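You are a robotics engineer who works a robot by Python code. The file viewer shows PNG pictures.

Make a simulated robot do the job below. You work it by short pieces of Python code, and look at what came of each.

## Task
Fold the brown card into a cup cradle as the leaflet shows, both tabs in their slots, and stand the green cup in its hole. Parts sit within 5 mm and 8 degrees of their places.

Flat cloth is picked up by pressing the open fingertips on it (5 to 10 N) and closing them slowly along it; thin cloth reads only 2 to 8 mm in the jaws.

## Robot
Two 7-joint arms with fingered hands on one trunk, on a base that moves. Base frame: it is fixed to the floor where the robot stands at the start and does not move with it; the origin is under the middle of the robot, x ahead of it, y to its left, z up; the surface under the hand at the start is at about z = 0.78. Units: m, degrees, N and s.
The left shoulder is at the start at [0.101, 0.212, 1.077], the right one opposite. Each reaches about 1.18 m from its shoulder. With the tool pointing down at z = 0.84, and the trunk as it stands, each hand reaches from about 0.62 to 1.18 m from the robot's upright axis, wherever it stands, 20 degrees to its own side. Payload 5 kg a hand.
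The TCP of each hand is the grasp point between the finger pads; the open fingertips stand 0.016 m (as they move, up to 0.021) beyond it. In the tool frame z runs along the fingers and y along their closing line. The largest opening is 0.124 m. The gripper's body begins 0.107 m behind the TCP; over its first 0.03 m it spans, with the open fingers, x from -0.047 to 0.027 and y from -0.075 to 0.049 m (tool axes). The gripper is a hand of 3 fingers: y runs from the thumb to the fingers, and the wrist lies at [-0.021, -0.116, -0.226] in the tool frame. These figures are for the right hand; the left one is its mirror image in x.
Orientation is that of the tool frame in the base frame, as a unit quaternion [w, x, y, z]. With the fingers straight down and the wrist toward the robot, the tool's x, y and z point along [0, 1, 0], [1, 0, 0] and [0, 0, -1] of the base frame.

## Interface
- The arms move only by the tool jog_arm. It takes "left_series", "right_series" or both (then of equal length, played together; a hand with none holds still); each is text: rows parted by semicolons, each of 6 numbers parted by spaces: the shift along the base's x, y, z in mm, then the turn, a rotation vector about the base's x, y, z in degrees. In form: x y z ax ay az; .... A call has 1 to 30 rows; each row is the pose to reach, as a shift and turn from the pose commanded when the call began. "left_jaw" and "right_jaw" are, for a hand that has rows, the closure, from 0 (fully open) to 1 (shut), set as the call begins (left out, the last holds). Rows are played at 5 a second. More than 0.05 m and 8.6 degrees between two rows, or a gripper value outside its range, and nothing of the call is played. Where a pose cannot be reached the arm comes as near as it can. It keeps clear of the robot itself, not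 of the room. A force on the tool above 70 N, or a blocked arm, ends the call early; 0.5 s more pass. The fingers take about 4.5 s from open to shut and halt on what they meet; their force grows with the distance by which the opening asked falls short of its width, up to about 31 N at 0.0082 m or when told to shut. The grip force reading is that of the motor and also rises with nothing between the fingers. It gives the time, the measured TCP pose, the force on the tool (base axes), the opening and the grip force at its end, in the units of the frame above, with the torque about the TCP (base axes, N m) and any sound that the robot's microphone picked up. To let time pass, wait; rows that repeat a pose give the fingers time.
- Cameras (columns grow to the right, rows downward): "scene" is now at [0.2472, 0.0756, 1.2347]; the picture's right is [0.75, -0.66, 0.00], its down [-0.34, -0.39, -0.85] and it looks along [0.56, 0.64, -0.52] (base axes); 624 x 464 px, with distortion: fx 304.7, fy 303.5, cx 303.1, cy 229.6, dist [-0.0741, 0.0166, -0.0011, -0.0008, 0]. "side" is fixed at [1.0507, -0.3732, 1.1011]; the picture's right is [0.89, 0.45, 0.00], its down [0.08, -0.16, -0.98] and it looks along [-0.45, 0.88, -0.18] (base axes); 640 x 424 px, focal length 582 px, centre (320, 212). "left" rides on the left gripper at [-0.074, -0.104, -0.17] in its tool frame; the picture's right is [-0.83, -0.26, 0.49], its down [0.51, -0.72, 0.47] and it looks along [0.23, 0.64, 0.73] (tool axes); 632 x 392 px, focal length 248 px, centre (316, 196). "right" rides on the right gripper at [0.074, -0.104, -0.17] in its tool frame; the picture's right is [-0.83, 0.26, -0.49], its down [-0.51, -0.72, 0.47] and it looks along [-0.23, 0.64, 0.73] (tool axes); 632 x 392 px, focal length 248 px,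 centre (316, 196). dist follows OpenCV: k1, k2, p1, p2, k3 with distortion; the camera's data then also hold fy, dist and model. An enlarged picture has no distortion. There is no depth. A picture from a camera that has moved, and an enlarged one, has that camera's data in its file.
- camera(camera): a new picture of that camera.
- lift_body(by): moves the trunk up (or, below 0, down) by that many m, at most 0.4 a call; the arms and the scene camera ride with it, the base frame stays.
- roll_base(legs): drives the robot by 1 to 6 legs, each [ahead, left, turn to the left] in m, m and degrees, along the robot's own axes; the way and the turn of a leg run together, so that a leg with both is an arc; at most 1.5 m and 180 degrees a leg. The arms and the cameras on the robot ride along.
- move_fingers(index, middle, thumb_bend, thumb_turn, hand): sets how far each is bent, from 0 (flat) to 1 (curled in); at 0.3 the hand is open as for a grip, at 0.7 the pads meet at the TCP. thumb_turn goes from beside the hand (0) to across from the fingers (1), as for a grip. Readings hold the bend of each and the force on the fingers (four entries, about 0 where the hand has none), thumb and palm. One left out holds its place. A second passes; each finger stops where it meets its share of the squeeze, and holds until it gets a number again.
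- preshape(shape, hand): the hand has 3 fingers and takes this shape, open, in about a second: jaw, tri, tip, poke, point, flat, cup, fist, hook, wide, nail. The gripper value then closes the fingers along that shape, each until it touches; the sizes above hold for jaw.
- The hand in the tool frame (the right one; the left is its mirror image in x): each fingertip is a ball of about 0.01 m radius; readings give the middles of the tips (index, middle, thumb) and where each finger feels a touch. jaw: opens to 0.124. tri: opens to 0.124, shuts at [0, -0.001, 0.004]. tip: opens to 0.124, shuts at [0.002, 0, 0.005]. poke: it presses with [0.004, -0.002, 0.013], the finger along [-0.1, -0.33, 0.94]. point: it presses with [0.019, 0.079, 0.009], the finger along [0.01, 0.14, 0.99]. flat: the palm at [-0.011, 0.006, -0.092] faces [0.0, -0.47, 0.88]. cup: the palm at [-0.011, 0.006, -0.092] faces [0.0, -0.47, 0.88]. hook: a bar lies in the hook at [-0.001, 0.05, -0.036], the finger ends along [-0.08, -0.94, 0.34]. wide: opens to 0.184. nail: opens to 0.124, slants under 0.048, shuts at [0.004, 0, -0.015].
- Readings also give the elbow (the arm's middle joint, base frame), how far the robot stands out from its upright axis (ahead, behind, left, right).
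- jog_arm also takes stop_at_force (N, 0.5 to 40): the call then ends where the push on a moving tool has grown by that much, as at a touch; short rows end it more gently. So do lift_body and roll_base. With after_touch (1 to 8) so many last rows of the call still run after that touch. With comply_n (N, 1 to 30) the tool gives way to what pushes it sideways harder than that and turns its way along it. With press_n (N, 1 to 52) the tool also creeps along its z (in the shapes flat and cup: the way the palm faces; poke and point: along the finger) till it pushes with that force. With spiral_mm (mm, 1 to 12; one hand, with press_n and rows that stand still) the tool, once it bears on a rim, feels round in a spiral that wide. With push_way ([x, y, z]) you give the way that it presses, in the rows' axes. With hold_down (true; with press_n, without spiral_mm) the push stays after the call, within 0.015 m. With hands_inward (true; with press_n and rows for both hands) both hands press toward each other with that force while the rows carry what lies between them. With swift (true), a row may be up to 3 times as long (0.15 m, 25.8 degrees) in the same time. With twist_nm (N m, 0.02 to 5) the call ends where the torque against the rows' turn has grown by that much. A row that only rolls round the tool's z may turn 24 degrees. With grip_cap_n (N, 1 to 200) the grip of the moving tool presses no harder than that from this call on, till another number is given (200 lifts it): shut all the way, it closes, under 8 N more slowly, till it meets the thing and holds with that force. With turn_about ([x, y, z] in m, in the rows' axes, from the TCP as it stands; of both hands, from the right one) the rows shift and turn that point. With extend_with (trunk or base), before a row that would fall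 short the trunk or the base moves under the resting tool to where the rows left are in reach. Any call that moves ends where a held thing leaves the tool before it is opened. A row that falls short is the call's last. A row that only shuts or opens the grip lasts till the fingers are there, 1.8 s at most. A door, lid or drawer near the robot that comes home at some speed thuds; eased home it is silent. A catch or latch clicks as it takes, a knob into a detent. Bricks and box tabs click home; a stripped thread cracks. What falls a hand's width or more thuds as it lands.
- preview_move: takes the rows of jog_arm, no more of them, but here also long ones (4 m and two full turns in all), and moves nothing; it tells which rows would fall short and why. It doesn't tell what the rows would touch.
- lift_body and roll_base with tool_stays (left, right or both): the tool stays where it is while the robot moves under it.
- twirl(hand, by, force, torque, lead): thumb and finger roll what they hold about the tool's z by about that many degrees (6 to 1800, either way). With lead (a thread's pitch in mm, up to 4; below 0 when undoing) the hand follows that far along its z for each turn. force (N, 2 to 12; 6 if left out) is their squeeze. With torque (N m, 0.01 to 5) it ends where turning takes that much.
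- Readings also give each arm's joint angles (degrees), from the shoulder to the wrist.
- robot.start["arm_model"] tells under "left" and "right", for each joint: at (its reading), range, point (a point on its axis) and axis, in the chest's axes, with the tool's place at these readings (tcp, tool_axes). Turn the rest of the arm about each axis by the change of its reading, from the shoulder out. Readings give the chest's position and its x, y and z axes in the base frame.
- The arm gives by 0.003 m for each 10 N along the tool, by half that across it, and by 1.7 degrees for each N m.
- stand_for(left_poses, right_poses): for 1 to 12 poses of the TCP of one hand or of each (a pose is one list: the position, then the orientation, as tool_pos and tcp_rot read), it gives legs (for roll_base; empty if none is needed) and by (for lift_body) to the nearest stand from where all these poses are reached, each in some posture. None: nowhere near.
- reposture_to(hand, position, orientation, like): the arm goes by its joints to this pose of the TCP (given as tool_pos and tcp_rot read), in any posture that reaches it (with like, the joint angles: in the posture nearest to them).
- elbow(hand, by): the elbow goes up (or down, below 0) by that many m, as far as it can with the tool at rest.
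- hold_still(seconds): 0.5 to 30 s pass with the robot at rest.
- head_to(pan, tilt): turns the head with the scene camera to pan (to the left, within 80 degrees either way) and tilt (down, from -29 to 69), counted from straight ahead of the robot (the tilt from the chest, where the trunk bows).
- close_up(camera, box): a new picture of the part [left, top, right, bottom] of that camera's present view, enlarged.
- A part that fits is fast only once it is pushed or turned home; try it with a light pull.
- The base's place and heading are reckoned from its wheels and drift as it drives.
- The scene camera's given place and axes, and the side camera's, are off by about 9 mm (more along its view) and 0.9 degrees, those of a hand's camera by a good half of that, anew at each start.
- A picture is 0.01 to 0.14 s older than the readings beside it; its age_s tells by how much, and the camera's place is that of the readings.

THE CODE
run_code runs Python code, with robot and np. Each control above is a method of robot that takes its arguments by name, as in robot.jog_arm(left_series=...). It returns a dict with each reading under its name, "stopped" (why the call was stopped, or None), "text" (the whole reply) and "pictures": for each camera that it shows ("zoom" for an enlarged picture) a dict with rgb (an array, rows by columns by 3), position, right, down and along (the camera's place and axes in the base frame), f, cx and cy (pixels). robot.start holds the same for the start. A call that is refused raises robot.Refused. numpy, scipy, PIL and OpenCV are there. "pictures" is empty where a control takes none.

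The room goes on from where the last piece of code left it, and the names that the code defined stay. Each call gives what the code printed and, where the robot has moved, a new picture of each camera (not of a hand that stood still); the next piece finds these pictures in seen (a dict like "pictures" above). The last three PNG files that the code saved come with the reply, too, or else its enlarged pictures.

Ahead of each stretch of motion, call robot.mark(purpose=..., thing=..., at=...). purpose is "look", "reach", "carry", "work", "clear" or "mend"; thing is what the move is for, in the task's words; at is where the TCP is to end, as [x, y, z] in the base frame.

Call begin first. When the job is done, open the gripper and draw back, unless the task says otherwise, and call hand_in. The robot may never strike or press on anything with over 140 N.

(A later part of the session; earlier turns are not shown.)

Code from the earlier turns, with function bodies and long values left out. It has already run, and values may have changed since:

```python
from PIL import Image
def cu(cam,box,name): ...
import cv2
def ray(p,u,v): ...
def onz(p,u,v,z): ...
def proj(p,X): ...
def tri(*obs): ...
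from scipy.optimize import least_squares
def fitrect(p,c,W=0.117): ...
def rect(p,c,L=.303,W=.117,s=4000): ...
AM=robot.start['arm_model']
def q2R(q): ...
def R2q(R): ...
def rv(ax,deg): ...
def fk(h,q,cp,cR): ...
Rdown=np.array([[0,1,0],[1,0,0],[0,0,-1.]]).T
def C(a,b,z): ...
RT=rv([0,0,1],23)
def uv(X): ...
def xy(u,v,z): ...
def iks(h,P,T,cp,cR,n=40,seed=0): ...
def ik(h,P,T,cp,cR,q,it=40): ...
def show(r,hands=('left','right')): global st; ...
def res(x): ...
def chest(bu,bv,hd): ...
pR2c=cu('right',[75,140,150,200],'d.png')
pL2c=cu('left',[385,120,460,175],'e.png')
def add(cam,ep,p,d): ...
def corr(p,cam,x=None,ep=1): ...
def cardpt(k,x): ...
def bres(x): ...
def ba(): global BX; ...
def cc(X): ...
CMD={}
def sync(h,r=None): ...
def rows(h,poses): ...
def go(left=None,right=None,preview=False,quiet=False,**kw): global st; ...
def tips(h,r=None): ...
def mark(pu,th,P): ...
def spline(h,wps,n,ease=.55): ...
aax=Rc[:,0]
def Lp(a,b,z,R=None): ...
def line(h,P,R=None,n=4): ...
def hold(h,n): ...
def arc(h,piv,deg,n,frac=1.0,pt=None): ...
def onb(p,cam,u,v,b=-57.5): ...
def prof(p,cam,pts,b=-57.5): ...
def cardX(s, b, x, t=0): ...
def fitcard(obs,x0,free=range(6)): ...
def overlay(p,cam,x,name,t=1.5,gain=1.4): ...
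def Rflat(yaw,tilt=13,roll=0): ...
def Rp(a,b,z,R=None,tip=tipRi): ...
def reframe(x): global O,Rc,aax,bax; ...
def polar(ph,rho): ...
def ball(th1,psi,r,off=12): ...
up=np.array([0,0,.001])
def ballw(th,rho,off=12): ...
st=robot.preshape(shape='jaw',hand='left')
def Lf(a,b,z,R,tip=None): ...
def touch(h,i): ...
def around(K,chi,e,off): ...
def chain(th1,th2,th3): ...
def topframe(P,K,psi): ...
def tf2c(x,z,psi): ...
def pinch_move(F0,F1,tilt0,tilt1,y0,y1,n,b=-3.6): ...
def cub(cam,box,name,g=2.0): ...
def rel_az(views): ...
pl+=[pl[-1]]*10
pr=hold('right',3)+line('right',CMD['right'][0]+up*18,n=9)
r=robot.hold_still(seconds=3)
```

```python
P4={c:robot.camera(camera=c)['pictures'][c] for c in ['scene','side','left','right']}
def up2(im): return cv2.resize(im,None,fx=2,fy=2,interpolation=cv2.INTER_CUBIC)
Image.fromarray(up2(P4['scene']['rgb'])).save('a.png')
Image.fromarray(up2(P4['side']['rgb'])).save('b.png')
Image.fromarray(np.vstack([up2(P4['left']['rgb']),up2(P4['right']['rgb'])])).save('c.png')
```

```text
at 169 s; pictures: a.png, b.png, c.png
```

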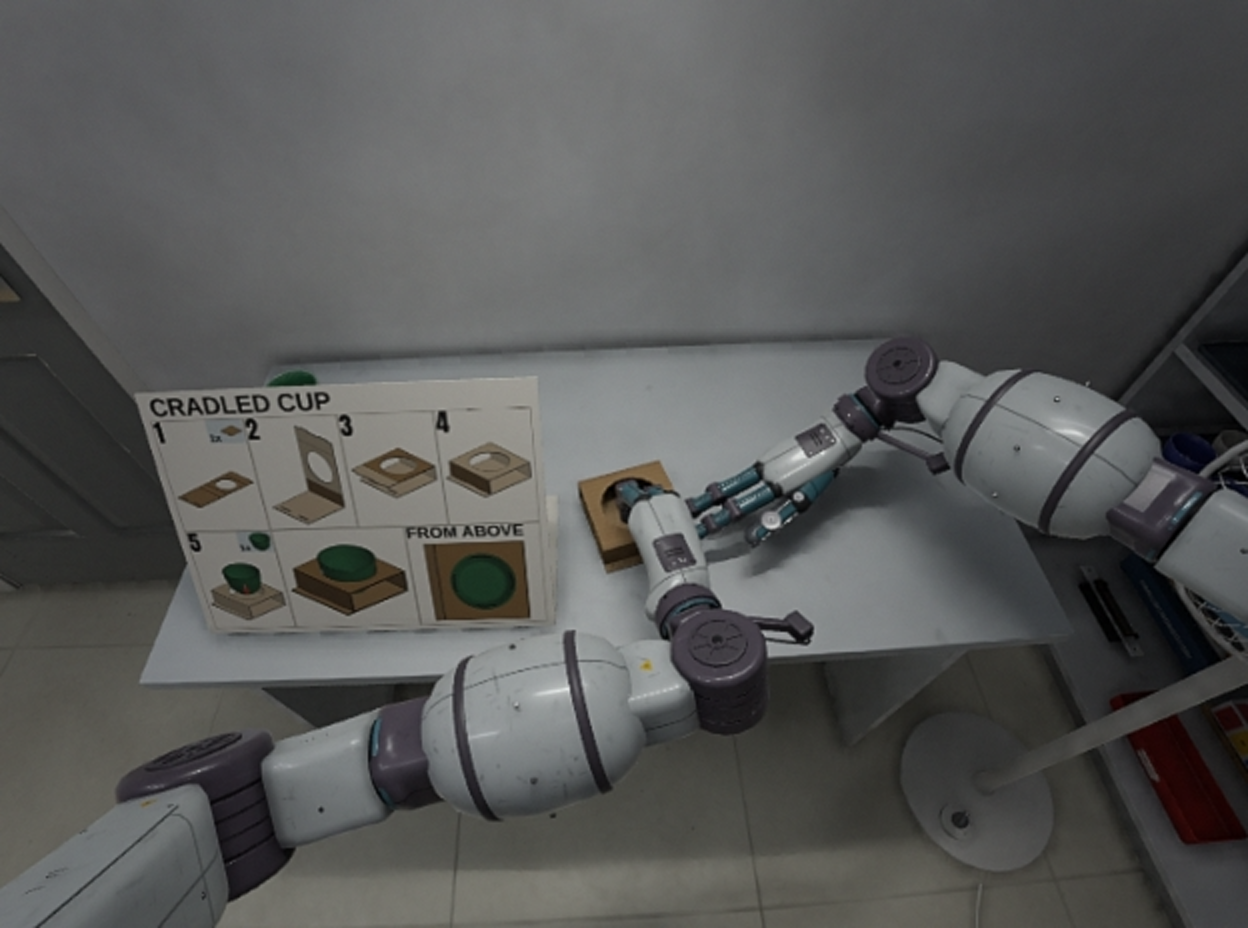

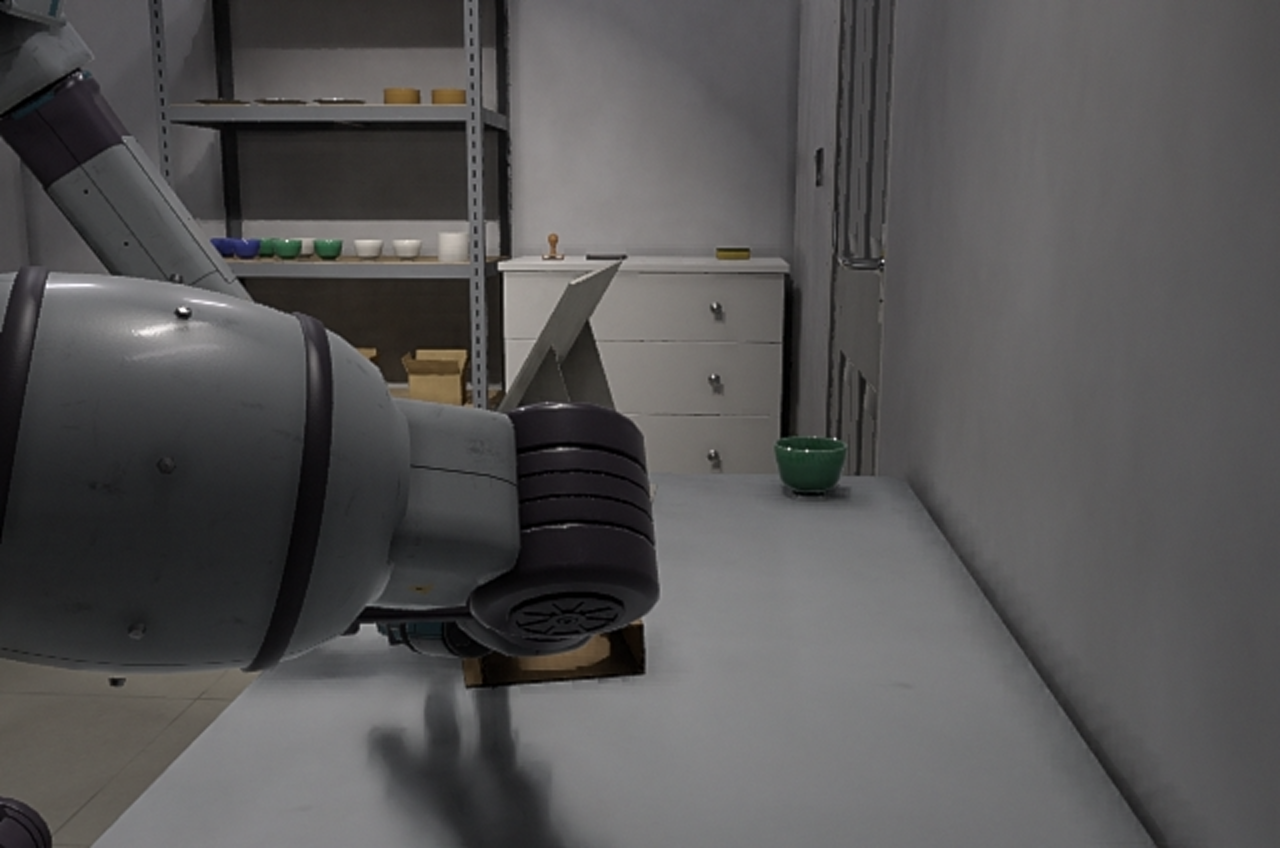

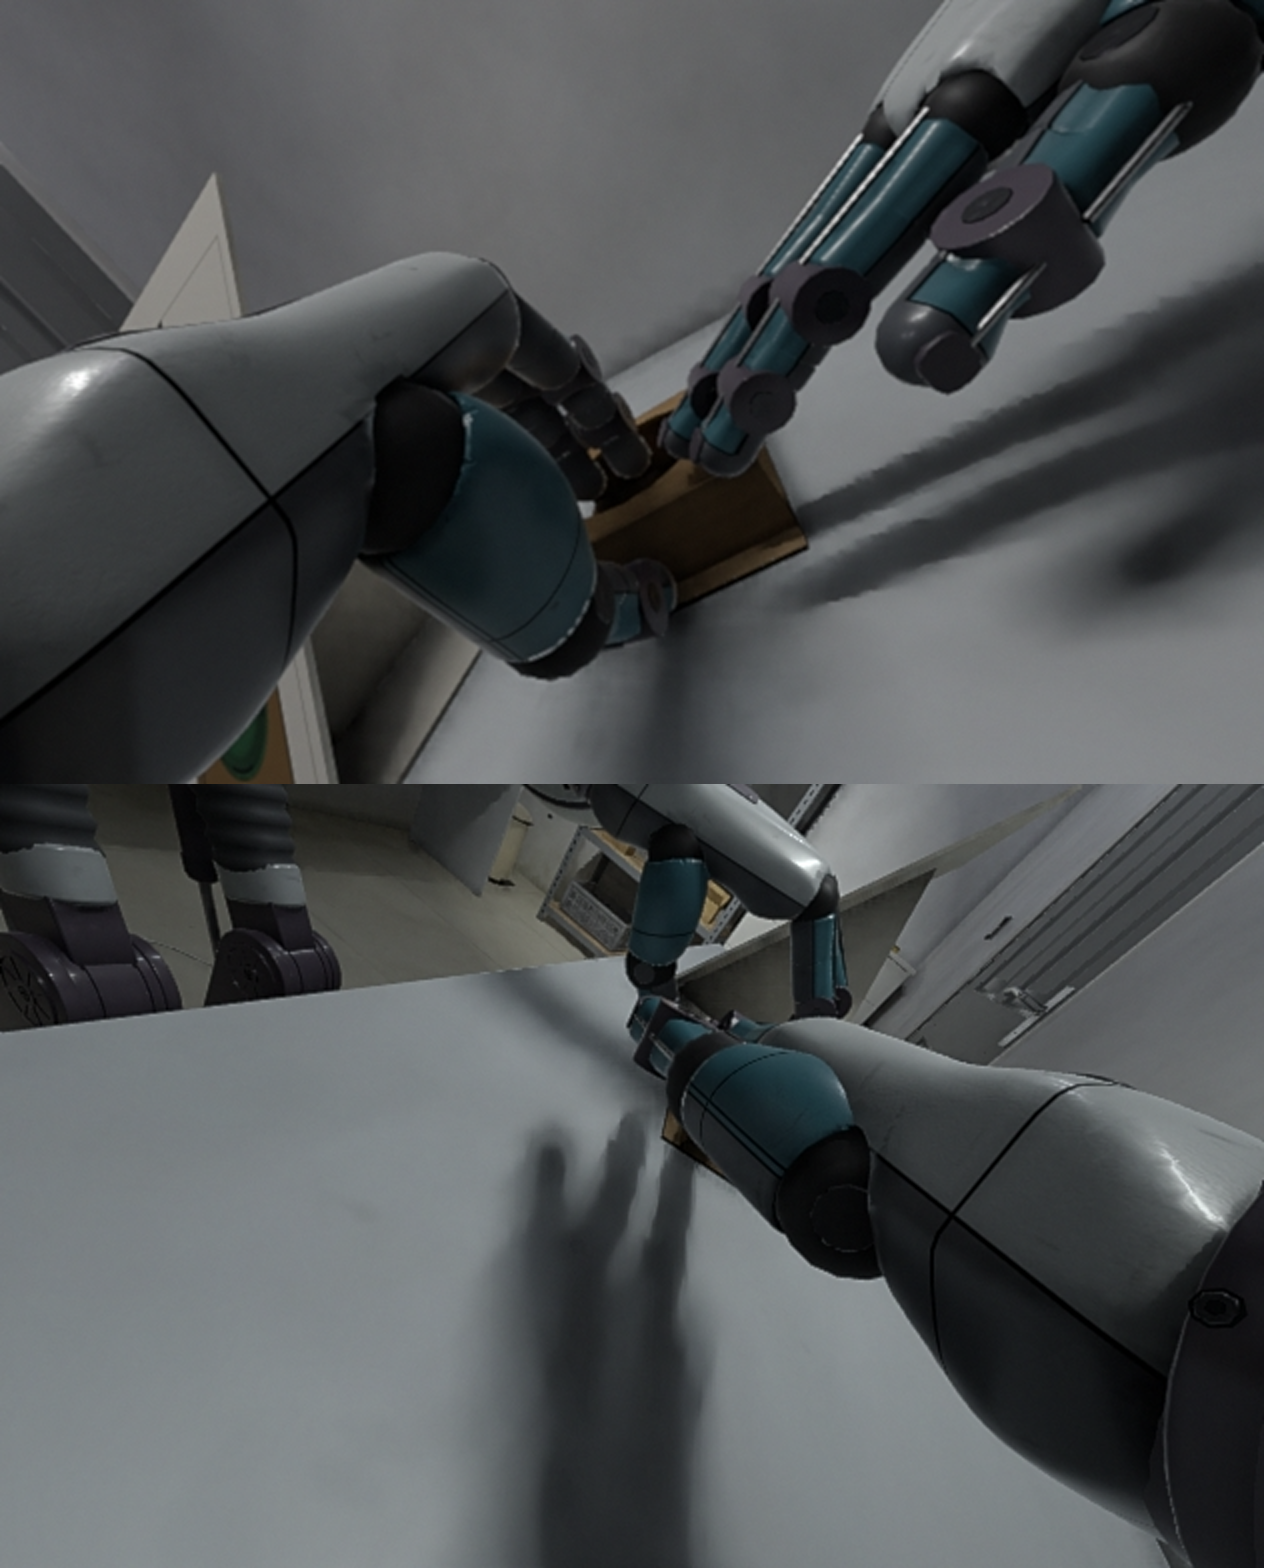

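```python
pCs=cub('scene',[115,165,185,217],'a.png',1.6)
pCd=cub('side',[365,205,445,258],'b.png',1.6)
print(pCs['rgb'].shape,pCd['rgb'].shape)
Image.fromarray(np.vstack([np.clip(pR2c['rgb']*1.6,0,255).astype(np.uint8),np.clip(pL2c['rgb']*1.6,0,255).astype(np.uint8)])).save('c.png') if pR2c['rgb'].shape[1]==pL2c['rgb'].shape[1] else print(pR2c['rgb'].shape,pL2c['rgb'].shape)
```

```text
(458, 624, 3) (424, 640, 3)
at 169 s; pictures: a.png, b.png, c.png
```

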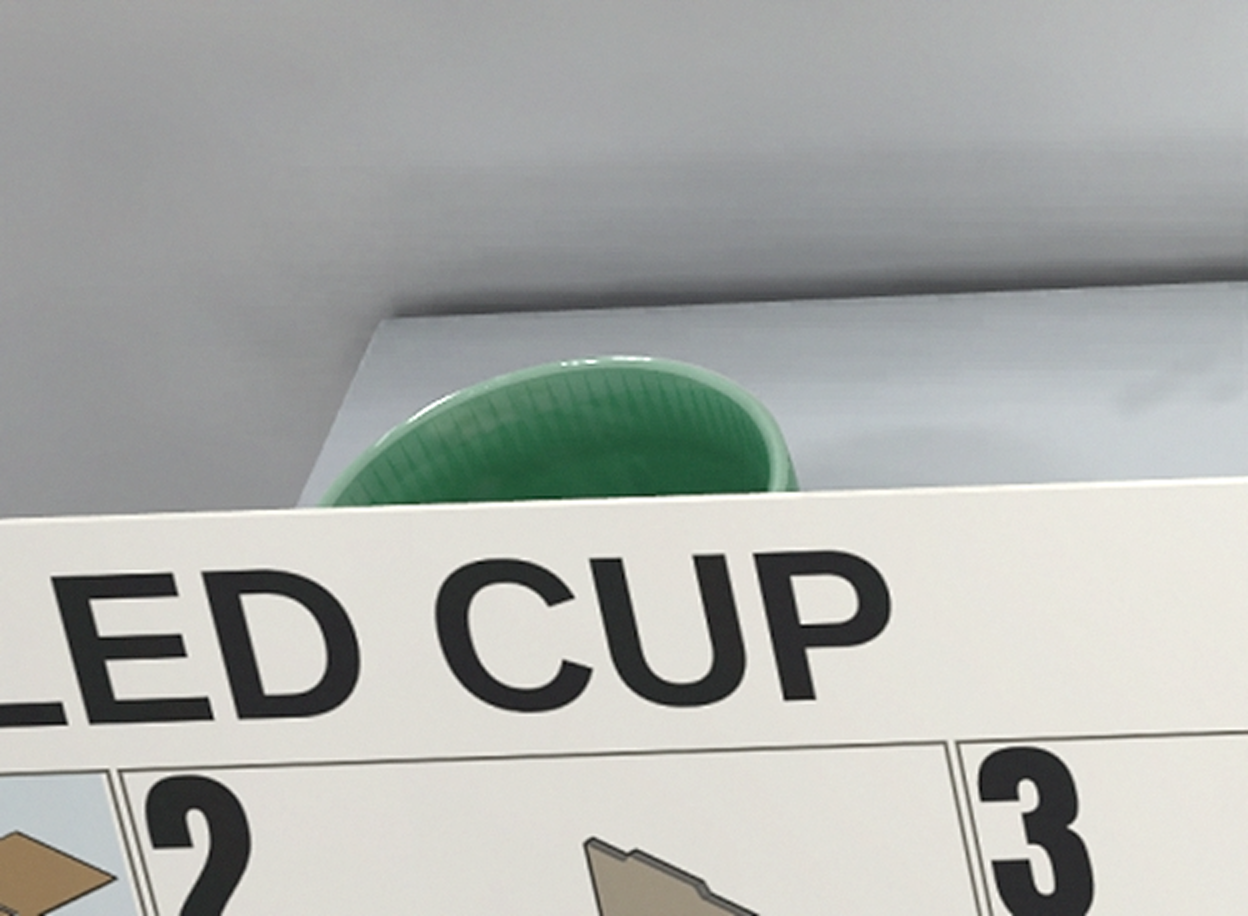

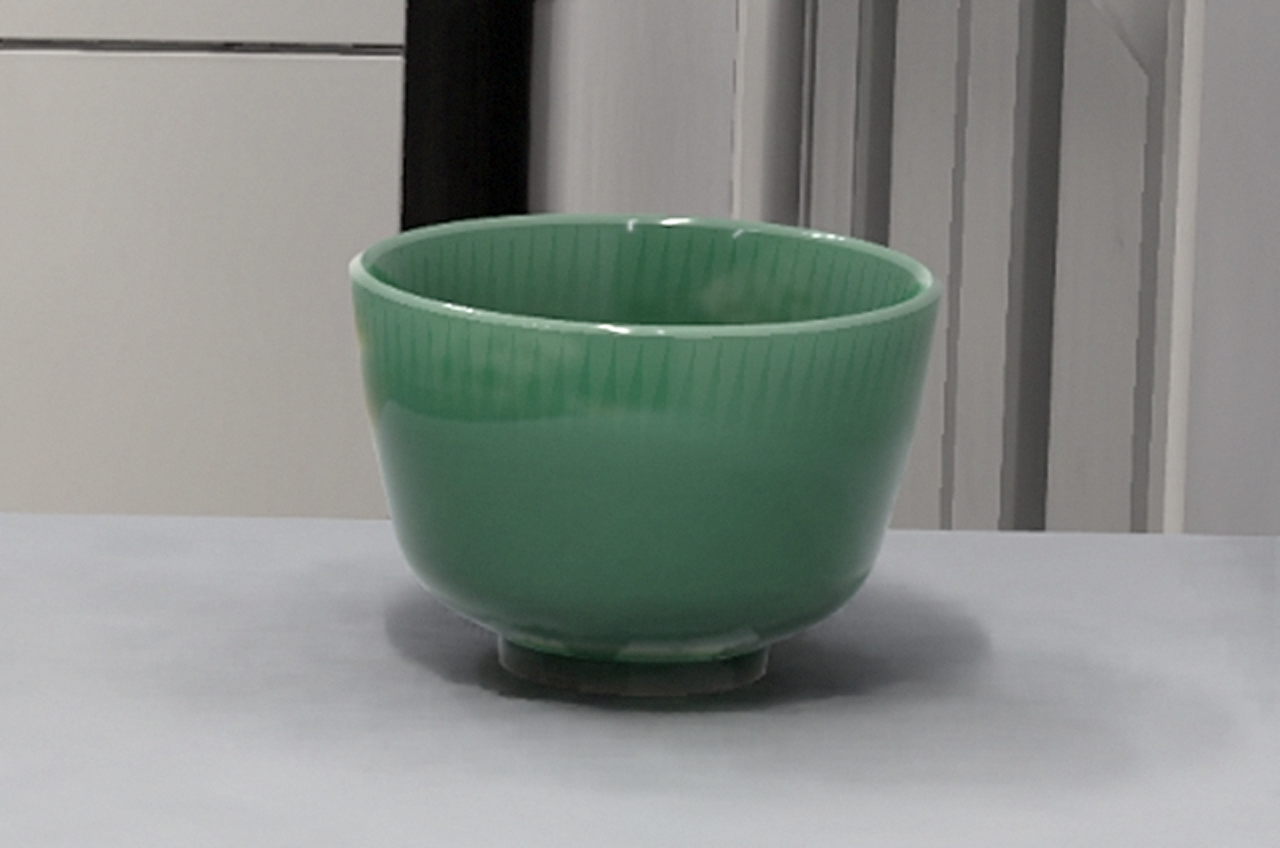

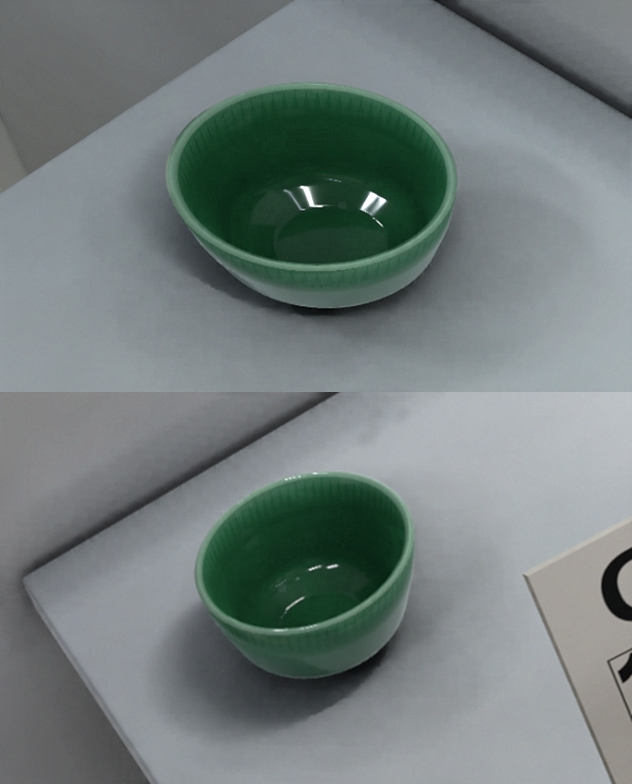

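```python
obsC=[(corr(pCs,'scene'),np.array([(322,505),(385,438),(480,382),(600,355),(700,365),(770,410),(790,470)])/2),
(corr(pCd,'side'),np.array([(349,270),(400,233),(530,215),(680,218),(830,235),(942,290),(860,322),(700,338),(520,326),(400,302)])/2),
(corr(pR2c,'right'),np.array([(166,175),(200,115),(310,82),(410,106),(458,180),(425,240),(320,271),(215,243)])),
(corr(pL2c,'left'),np.array([(195,585),(230,510),(320,472),(390,487),(415,540),(380,603),(285,636),(220,622)])-[0,392])]
def circres(x,obs):
    r=[];k=np.linspace(0,2*np.pi,721)
    for p,pts in obs:
        Q=np.array([proj(p,[x[0]+x[3]*np.cos(a),x[1]+x[3]*np.sin(a),x[2]]) for a in k])
        dist=np.linalg.norm(np.array(x[:3])-p['position'])
        c=Q.mean(0)
        for q in pts:
            i=np.argmin(np.linalg.norm(Q[:-1]-q,axis=1));t=Q[i+1]-Q[i-1 if i else -2];n=np.array([t[1],-t[0]]);n/=np.linalg.norm(n)
            if n@(Q[i]-c)<0:n=-n
            r.append((q-Q[i])@n/p['f']*dist*1000)
    return np.array(r)
for sel in [(0,1,2,3),(0,1),(2,3),(1,2,3)]:
    o=least_squares(circres,[.63,.87,.836,.042],args=([obsC[i] for i in sel],),diff_step=1e-4)
    print(sel,o.x.round(4),uv(o.x[:3]).round(4),np.abs(o.fun).max().round(1))
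for p,pts in obsC:
    o=least_squares(lambda z:circres([z[0],z[1],.835,z[2]],[(p,pts)]),[.63,.87,.042],diff_step=1e-4);print(o.x.round(4),np.abs(o.fun).max().round(1))
```

```text
(0, 1, 2, 3) [0.6473 0.8734 0.8368 0.0419] [0.9371 0.5511 0.8368] 5.4
(0, 1) [0.6461 0.8671 0.8386 0.0408] [0.9335 0.5457 0.8386] 1.7
(2, 3) [0.6477 0.8745 0.8376 0.0422] [0.938  0.5519 0.8376] 1.9
(1, 2, 3) [0.6472 0.8742 0.8379 0.0422] [0.9374 0.5518 0.8379] 2.3
[0.6485 0.8707 0.0408] 0.3
[0.6408 0.886  0.0426] 0.5
[0.6486 0.8766 0.0422] 0.7
[0.6493 0.8742 0.0426] 0.8
at 169 s; pictures: none, as the robot has not moved
```

```python
CUP=np.array([.6475,.873,.837])
S=corr(P4['scene'],'scene');D=corr(P4['side'],'side')
TL,e1=tri((S,136/2,393/2),(D,621/2,261/2));TR,e2=tri((S,537/2,376/2),(D,571/2,281/2))
BL=onz(S,208/2,630/2,.785);BR=onz(S,551/2,624/2,.785)
print([uv(x).round(3) for x in(TL,TR,BL,BR)],e1,e2)
g=np.linspace(0,1,22)
LEAF=np.array([(1-t)*((1-s)*BL+s*BR)+t*((1-s)*TL+s*TR) for s in g for t in g])
from scipy.spatial import cKDTree
LT=cKDTree(LEAF)
def balls(h,q,cp,cR):
    P,T,pts,axs=fk(h,q,cp,cR);sh,el=pts[1],pts[3];m=1 if h=='right' else -1
    wr=P+T@[-.021*m,-.116,-.226];B=[]
    for s in np.linspace(0,1,9): B.append((*(sh+(el-sh)*s),.07))
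    L=np.linalg.norm(el-wr)
    for d in np.arange(0,L,.03): B.append((*(wr+(el-wr)*d/L),.08 if .1<d<.24 else .06))
    for s in np.linspace(0,1,5): B.append((*(wr+(P+T@[0,0,-.1]-wr)*s),.045))
    B.append((*(P+T@[.074*m,-.104,-.17]),.03))
    for y in(-.07,.07):
        for z in(0,-.05): B.append((*(P+T@[0,y,z]),.025))
    return np.array(B),el,wr
def clear(h,q,cp,cR):
    B,el,wr=balls(h,q,cp,cR)
    d=(LT.query(B[:,:3])[0]-B[:,3]).min();U=B[:,:3]@RT
    w=(1.05-U[:,0]-B[:,3]).min()
    return d,w,uv(el),uv(wr)
cp0=np.array(st['chest position']);cR0=np.array(st['chest axes']).T
ql=np.array(st['left_joint angles']);qr=np.array(st['right_joint angles'])
P_,T_,pts,_=fk('left',ql,cp0,cR0);print((pts@RT).round(3),clear('left',ql,cp0,cR0))
print(AM['left']['range'])
def Rtab(yaw,tilt=0,roll=0): return RT@rv([0,0,1],yaw)@rv([1,0,0],roll)@rv([0,1,0],-tilt)@Rdown
import time;t0=time.time()
for name,(cp,cR) in [('here',(cp0,cR0)),('.12,.3',chest(.12,.30,24.6)),('.15,.1',chest(.15,.104,24.6)),('.12,.45',chest(.12,.45,24.6))]:
    for yaw in(-90,-60,-30,0,45):
        Q=iks('left',CUP-[0,0,.004],Rtab(yaw),cp,cR,14)
        if not Q: print(name,yaw,'none');continue
        cs=[clear('left',q,cp,cR) for q in Q];i=int(np.argmax([c[0] for c in cs]))
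        print(name,yaw,len(Q),'clear min/max',round(min(c[0] for c in cs),3),round(cs[i][0],3),'wall',round(cs[i][1],3),'el',cs[i][2].round(2),Q[i].round())
print(time.time()-t0)
```

```text
[array([0.717, 0.565, 1.043]), array([0.708, 0.152, 1.045]), array([0.573, 0.574, 0.785]), array([0.56 , 0.16 , 0.785])] [0.2, 0.2] [1.0, 1.0]
[[ 0.114  0.234  1.318]
 [ 0.112  0.318  1.318]
 [ 0.179  0.362  1.199]
 [ 0.347  0.431  0.916]
 [ 0.39   0.292  0.903]
 [ 0.438 -0.002  0.939]
 [ 0.488  0.012  0.922]] (np.float64(0.09048514514187271), np.float64(0.3112774589364864), array([0.3473, 0.4312, 0.9157]), array([ 0.4377, -0.0022,  0.9397]))
[[-66.0, 170.0], [-23.0, 147.0], [-147.0, 147.0], [2.0, 144.0], [-164.0, 164.0], [-115.0, 115.0], [-172.0, 172.0]]
here -90 none
here -60 10 clear min/max -0.047 0.039 wall 0.053 el [0.52 0.57 1.27] [ 106.   32. -145.   37.    4.   54.   83.]
here -30 10 clear min/max -0.075 0.03 wall 0.027 el [0.49 0.61 1.32] [ 114.   39. -145.   58.   -7.   23.  114.]
here 0 12 clear min/max -0.076 0.019 wall 0.018 el [0.59 0.31 1.33] [113.  -6. 136.  70. -63. -39. -93.]
here 45 11 clear min/max -0.074 -0.001 wall 0.038 el [0.48 0.62 1.27] [ 105.   42. -118.   71.   54.  -56.   96.]
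.12,.3 -90 8 clear min/max -0.021 0.114 wall 0.032 el [0.6  0.71 1.31] [ 112.   25. -145.   54.   -2.   54.   72.]
.12,.3 -60 11 clear min/max -0.039 0.088 wall 0.053 el [0.57 0.76 1.34] [ 116.   32. -143.   70.   -7.   27.   97.]
.12,.3 -30 9 clear min/max -0.069 0.068 wall 0.027 el [0.54 0.81 1.31] [ 111.   41. -128.   82.   85.  -18.   17.]
.12,.3 0 11 clear min/max -0.074 0.037 wall 0.018 el [0.57 0.75 1.38] [ 121.   31. -145.   88. -135.   27.  -84.]
.12,.3 45 11 clear min/max -0.076 0.004 wall 0.038 el [0.56 0.77 1.25] [ 102.   35. -111.   85.   47.  -73.  111.]
.15,.1 -90 8 clear min/max -0.025 0.078 wall 0.032 el [0.66 0.44 1.29] [109.  11. 145.  43.  71.  83.  39.]
.15,.1 -60 10 clear min/max -0.061 0.072 wall 0.053 el [0.55 0.64 1.33] [ 115.   43. -145.   62.   -4.   41.   84.]
.15,.1 -30 11 clear min/max -0.073 0.036 wall 0.027 el [0.47 0.7  1.28] [ 105.   56. -119.   76.  116.  -24.  -28.]
.15,.1 0 12 clear min/max -0.075 0.042 wall 0.018 el [0.67 0.32 1.39] [ 121.   -3.  145.   85.  -55.  -39. -113.]
.15,.1 45 11 clear min/max -0.074 0.014 wall 0.038 el [0.53 0.66 1.31] [ 112.   48. -128.   87.   50.  -57.  107.]
.12,.45 -90 5 clear min/max 0.039 0.139 wall 0.032 el [0.63 0.78 1.33] [ 113.   16. -145.   59.    0.   45.   79.]
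.12,.45 -60 8 clear min/max -0.021 0.088 wall 0.053 el [0.55 0.91 1.17] [ 87.  33. -86.  74. -88.  43. 150.]
.12,.45 -30 8 clear min/max -0.057 0.072 wall 0.027 el [0.53 0.92 1.16] [ 85.  35. -85.  84.  56. -44.  25.]
.12,.45 0 12 clear min/max -0.071 0.04 wall 0.018 el [0.62 0.79 1.39] [ 121.   17. -145.   87. -132.   33.  -74.]
.12,.45 45 11 clear min/max -0.075 -0.002 wall 0.038 el [0.6  0.83 1.19] [ 94.  23. -99.  81.  42. -85. 111.]
1.3888354301452637
at 169 s; pictures: none, as the robot has not moved
```

```python
HOLE=C(70,0,37)
for stand in [(.08,.42,24.6),(.08,.48,24.6),(.06,.48,15)]:
    cp,cR=chest(*stand);print(stand)
    for nm,P,yaws in(('pick',CUP-[0,0,.004],(-100,-85,-70)),('place',HOLE+[0,0,.02],(-45,-30,-15,0,20))):
        for yaw in yaws:
            Q=[q for q in iks('left',P,Rtab(yaw),cp,cR,30) if -125<q[2]<0]
            if not Q: print(nm,yaw,'none');continue
            Q.sort(key=lambda q:q[2]);Q=[Q[int(i)] for i in np.linspace(0,len(Q)-1,4)]
            print(' ',nm,yaw,[(int(q[2]),int(q[3]),int(q[5]),round(float(clear('left',q,cp,cR)[0]),3)) for q in Q])
```

```text
(0.08, 0.42, 24.6)
  pick -100 [(-107, 37, 68, 0.1), (-43, 37, 86, 0.063), (-22, 37, -93, 0.045), (-9, 37, -96, 0.033)]
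  pick -85 [(-89, 49, -60, 0.106), (-25, 49, -85, 0.051), (-17, 49, -88, 0.041), (-5, 49, -92, 0.025)]
  pick -70 [(-98, 58, -45, 0.105), (-49, 58, -67, 0.08), (-14, 58, -83, 0.039), (-5, 58, 87, 0.023)]
  place -45 [(-94, 80, -55, 0.003), (-60, 80, -71, 0.003), (-43, 80, -74, 0.003), (-40, 80, -74, 0.002)]
  place -30 [(-122, 80, -48, 0.019), (-68, 80, -75, 0.019), (-52, 80, -77, 0.019), (-44, 80, -76, 0.019)]
  place -15 [(-120, 79, -59, 0.034), (-70, 79, -82, 0.034), (-53, 79, -82, 0.034), (-49, 79, -81, 0.033)]
  place 0 [(-118, 75, -69, 0.049), (-109, 75, 76, 0.049), (-66, 75, -90, 0.049), (-60, 75, -89, 0.049)]
  place 20 [(-78, 68, -99, 0.057), (-78, 68, -99, 0.057), (-78, 68, -99, 0.057), (-78, 68, -99, 0.057)]
(0.08, 0.48, 24.6)
  pick -100 [(-123, 36, 63, 0.115), (-40, 36, 85, 0.073), (-21, 36, -91, 0.056), (-10, 37, -94, 0.045)]
  pick -85 [(-90, 49, -57, 0.117), (-23, 49, -85, 0.061), (-19, 49, -86, 0.056), (-3, 49, -91, 0.033)]
  pick -70 [(-98, 58, -43, 0.105), (-53, 58, -64, 0.093), (-14, 58, -83, 0.048), (-3, 58, 87, 0.029)]
  place -45 [(-123, 71, -35, 0.003), (-78, 71, -63, 0.003), (-71, 71, -65, 0.003), (-50, 71, -70, 0.003)]
  place -30 [(-120, 71, -48, 0.019), (-90, 71, -65, 0.019), (-69, 71, -72, 0.019), (-57, 71, -74, 0.019)]
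  place -15 [(-87, 69, -76, 0.034), (-71, 69, -79, 0.034), (-65, 69, -80, 0.034), (-63, 69, -80, 0.034)]
  place 0 [(-102, 64, 78, 0.049), (-102, 64, 78, 0.049), (-102, 64, 78, 0.049), (-84, 65, -85, 0.049)]
place 20 none
(0.06, 0.48, 15)
  pick -100 [(-61, 43, 76, 0.1), (-23, 43, -91, 0.064), (-15, 43, -93, 0.056), (-6, 43, -96, 0.046)]
  pick -85 [(-90, 54, -55, 0.123), (-50, 54, -71, 0.1), (-15, 54, 87, 0.06), (-4, 54, -91, 0.043)]
  pick -70 [(-98, 62, -42, 0.105), (-52, 62, -62, 0.1), (-11, 62, -82, 0.056), (-2, 62, -86, 0.039)]
  place -45 [(-91, 75, -56, 0.003), (-48, 75, -71, 0.003), (-33, 75, -72, 0.003), (-33, 75, -72, 0.002)]
  place -30 [(-122, 75, -48, 0.019), (-60, 75, -75, 0.019), (-44, 75, -75, 0.019), (-37, 75, -74, 0.019)]
  place -15 [(-121, 73, -58, 0.034), (-64, 73, -81, 0.034), (-45, 73, -80, 0.034), (-43, 73, -80, 0.034)]
  place 0 [(-111, 69, -74, 0.049), (-108, 69, 75, 0.049), (-59, 69, -89, 0.049), (-53, 69, -88, 0.049)]
  place 20 [(-72, 60, -98, 0.059), (-72, 60, -98, 0.059), (-72, 60, -98, 0.059), (-72, 60, -98, 0.059)]
at 169 s; pictures: none, as the robot has not moved
```

```python
def follow(h,path,q=None,cp=None,cR=None,every=3):
    q=np.array(st[h+'_joint angles']) if q is None else q
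    cp=np.array(st['chest position']) if cp is None else cp;cR=np.array(st['chest axes']).T if cR is None else cR
    for i,(P,R) in enumerate(path):
        q,e=ik(h,P,R,cp,cR,q);c=clear(h,q,cp,cR)
        if i%every==0 or i==len(path)-1: print(i,uv(P).round(3),q.round(),'leaf %.3f wall %.3f'%c[:2],'el',c[2].round(2),'wr',c[3].round(2),'e%.3f'%e)
    return q
PL,RL=CMD['left'];PR,RR=CMD['right']
pl=spline('left',[(PL+[0,0,.05]-.003*aax,RL),(xy(.65,.04,1.0),Rtab(8,30)),(xy(.66,.10,1.14),Rtab(-15,24))],14,.8)
pr=spline('right',[(PR+[0,0,.02],RR),(PR+xy(.015,-.015,.055),RR)],7,.5);pr+= [pr[-1]]*7
follow('left',pl);follow('right',pr,every=6)
go(left=pl,right=pr,preview=True)
```

```text
0 [0.657 0.039 0.825] [ 49.  17. -79. 110. -38. -99.  84.] leaf 0.090 wall 0.312 el [0.35 0.43 0.92] wr [ 0.44 -0.    0.95] e0.000
3 [0.653 0.038 0.894] [  51.   17.  -77.  117.  -36. -104.   78.] leaf 0.083 wall 0.315 el [0.37 0.43 0.93] wr [0.43 0.   1.02] e0.000
6 [0.65  0.04  0.999] [  57.   17.  -70.  128.  -25. -107.   67.] leaf 0.079 wall 0.315 el [0.41 0.44 0.96] wr [0.44 0.03 1.14] e0.000
9 [0.653 0.066 1.09 ] [  62.   21.  -59.  136.   -5. -104.   57.] leaf 0.093 wall 0.310 el [0.44 0.47 1.  ] wr [0.45 0.1  1.24] e0.000
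12 [0.659 0.096 1.135] [ 65.  27. -50. 139.  13. -98.  51.] leaf 0.108 wall 0.304 el [0.44 0.52 1.03] wr [0.47 0.16 1.29] e0.000
13 [0.66 0.1  1.14] [ 65.  28. -49. 139.  15. -97.  50.] leaf 0.108 wall 0.303 el [0.44 0.53 1.03] wr [0.47 0.17 1.3 ] e0.000
0 [ 0.689 -0.12   0.787] [ 60.  51. -58.  83. 115. -73. -91.] leaf 0.205 wall 0.235 el [ 0.36 -0.45  1.08] wr [ 0.75 -0.28  0.98] e0.000
6 [ 0.704 -0.135  0.836] [ 63.  52. -57.  84. 116. -76. -89.] leaf 0.214 wall 0.220 el [ 0.37 -0.46  1.1 ] wr [ 0.77 -0.29  1.03] e0.000
12 [ 0.704 -0.135  0.836] [ 63.  52. -57.  84. 116. -76. -89.] leaf 0.214 wall 0.220 el [ 0.37 -0.46  1.1 ] wr [ 0.77 -0.29  1.03] e0.000
13 [ 0.704 -0.135  0.836] [ 63.  52. -57.  84. 116. -76. -89.] leaf 0.214 wall 0.220 el [ 0.37 -0.46  1.1 ] wr [ 0.77 -0.29  1.03] e0.000
every row is in reach
left fingertips at the last pose, as now bent (base frame): [[0.598, 0.345, 1.149], [0.595, 0.37, 1.15], [0.544, 0.348, 1.127]]
right fingertips at the last pose, as now bent (base frame): [[0.621, 0.225, 0.893], [0.637, 0.254, 0.89], [0.629, 0.16, 0.908]]
at 169 s; pictures: scene, side
```

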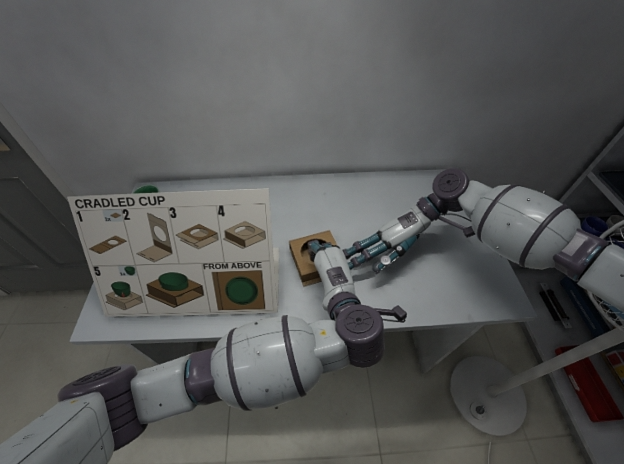

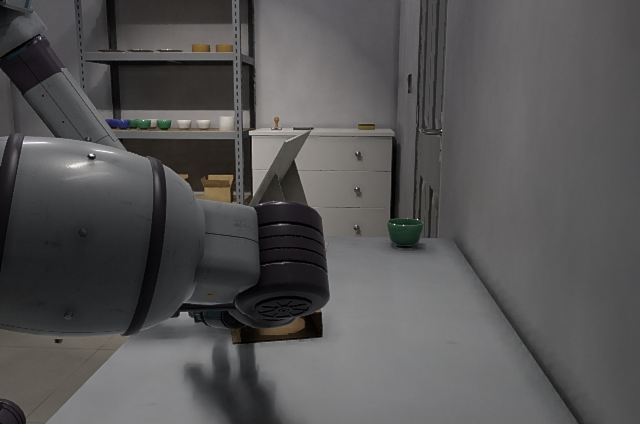

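```python
pl=spline('left',[(PL+[0,0,.05]-.003*aax,RL),(xy(.66,.04,1.0),Rtab(5,28)),(xy(.69,.07,1.14),Rtab(-20,18))],14,.8)
mark('clear','brown card',pl[-1][0])
r=go(left=pl,right=pr)
print(r['chest position'],r['stands out'])
```

```text
stopped: None t 172.1
left pos [0.6075, 0.334, 1.1421] F [-0.2, -0.2, 0.3] T [0.03, -0.02, -0.02] open 0.0363 gf 0.1 ff [0.0, 0.0, 0.0, 0.0, 0.0, 0.0] bend [0.58, 0.58, 0.59, 1.0]
   q [67.9, 23.1, -46.8, 131.2, 23.1, -95.8, 44.0] elbow uv [0.466 0.494 1.042] tips [[-0.0089, 0.0276, 0.0049], [0.0146, 0.0291, 0.0042], [0.0019, -0.0289, 0.0026]]
right pos [0.701, 0.1504, 0.8351] F [-0.3, 0.0, 0.8] T [-0.03, -0.01, 0.03] open 0.0 gf 0.0 ff [0.0, 0.0, 0.1, 0.0, 0.1, 0.1] bend [0.0, 0.0, 0.7, 0.0]
   q [62.3, 52.3, -56.3, 83.9, 116.1, -76.1, -89.4] elbow uv [ 0.365 -0.46   1.103] tips [[0.0165, 0.1189, -0.0308], [-0.015, 0.1309, -0.024], [0.0509, 0.0685, -0.0589]]
[0.05, 0.1364, 1.3246] [0.74, 0.26, 0.465, 0.663]
at 172 s; pictures: scene, right, left, side
```

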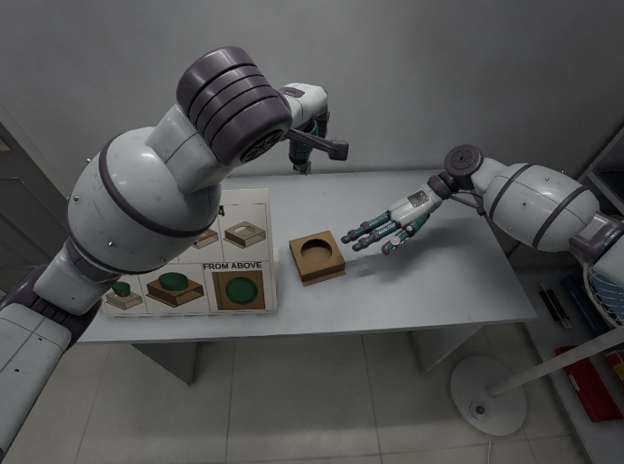

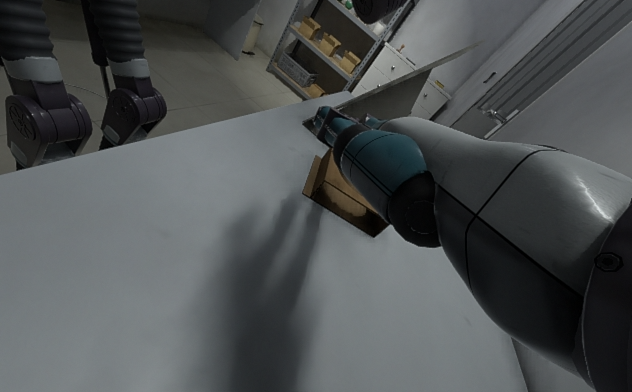

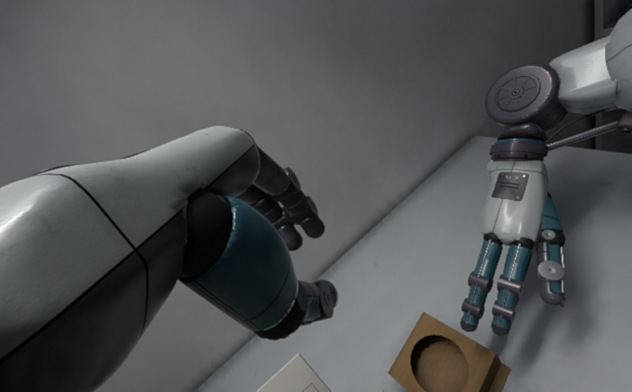

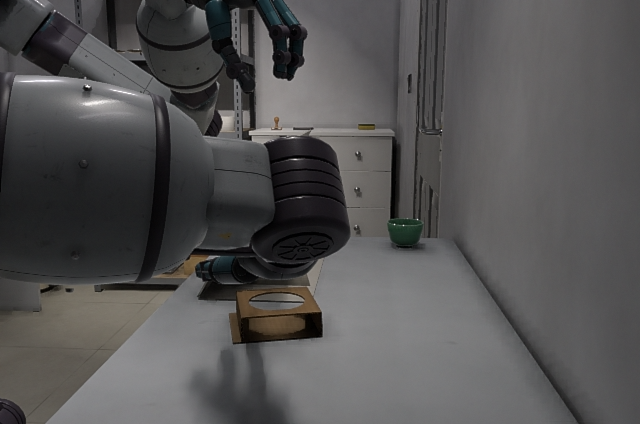

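```python
hS=cub('scene',[278,222,362,290],'a.png',1.7)
hD=cub('side',[218,275,336,353],'b.png',1.8)
hR=cub('right',[270,140,430,245],'c.png',2.2)
print(hS['rgb'].shape,hD['rgb'].shape,hR['rgb'].shape)
```

```text
(458, 624, 3) (424, 640, 3) (392, 632, 3)
at 172 s; pictures: a.png, b.png, c.png
```

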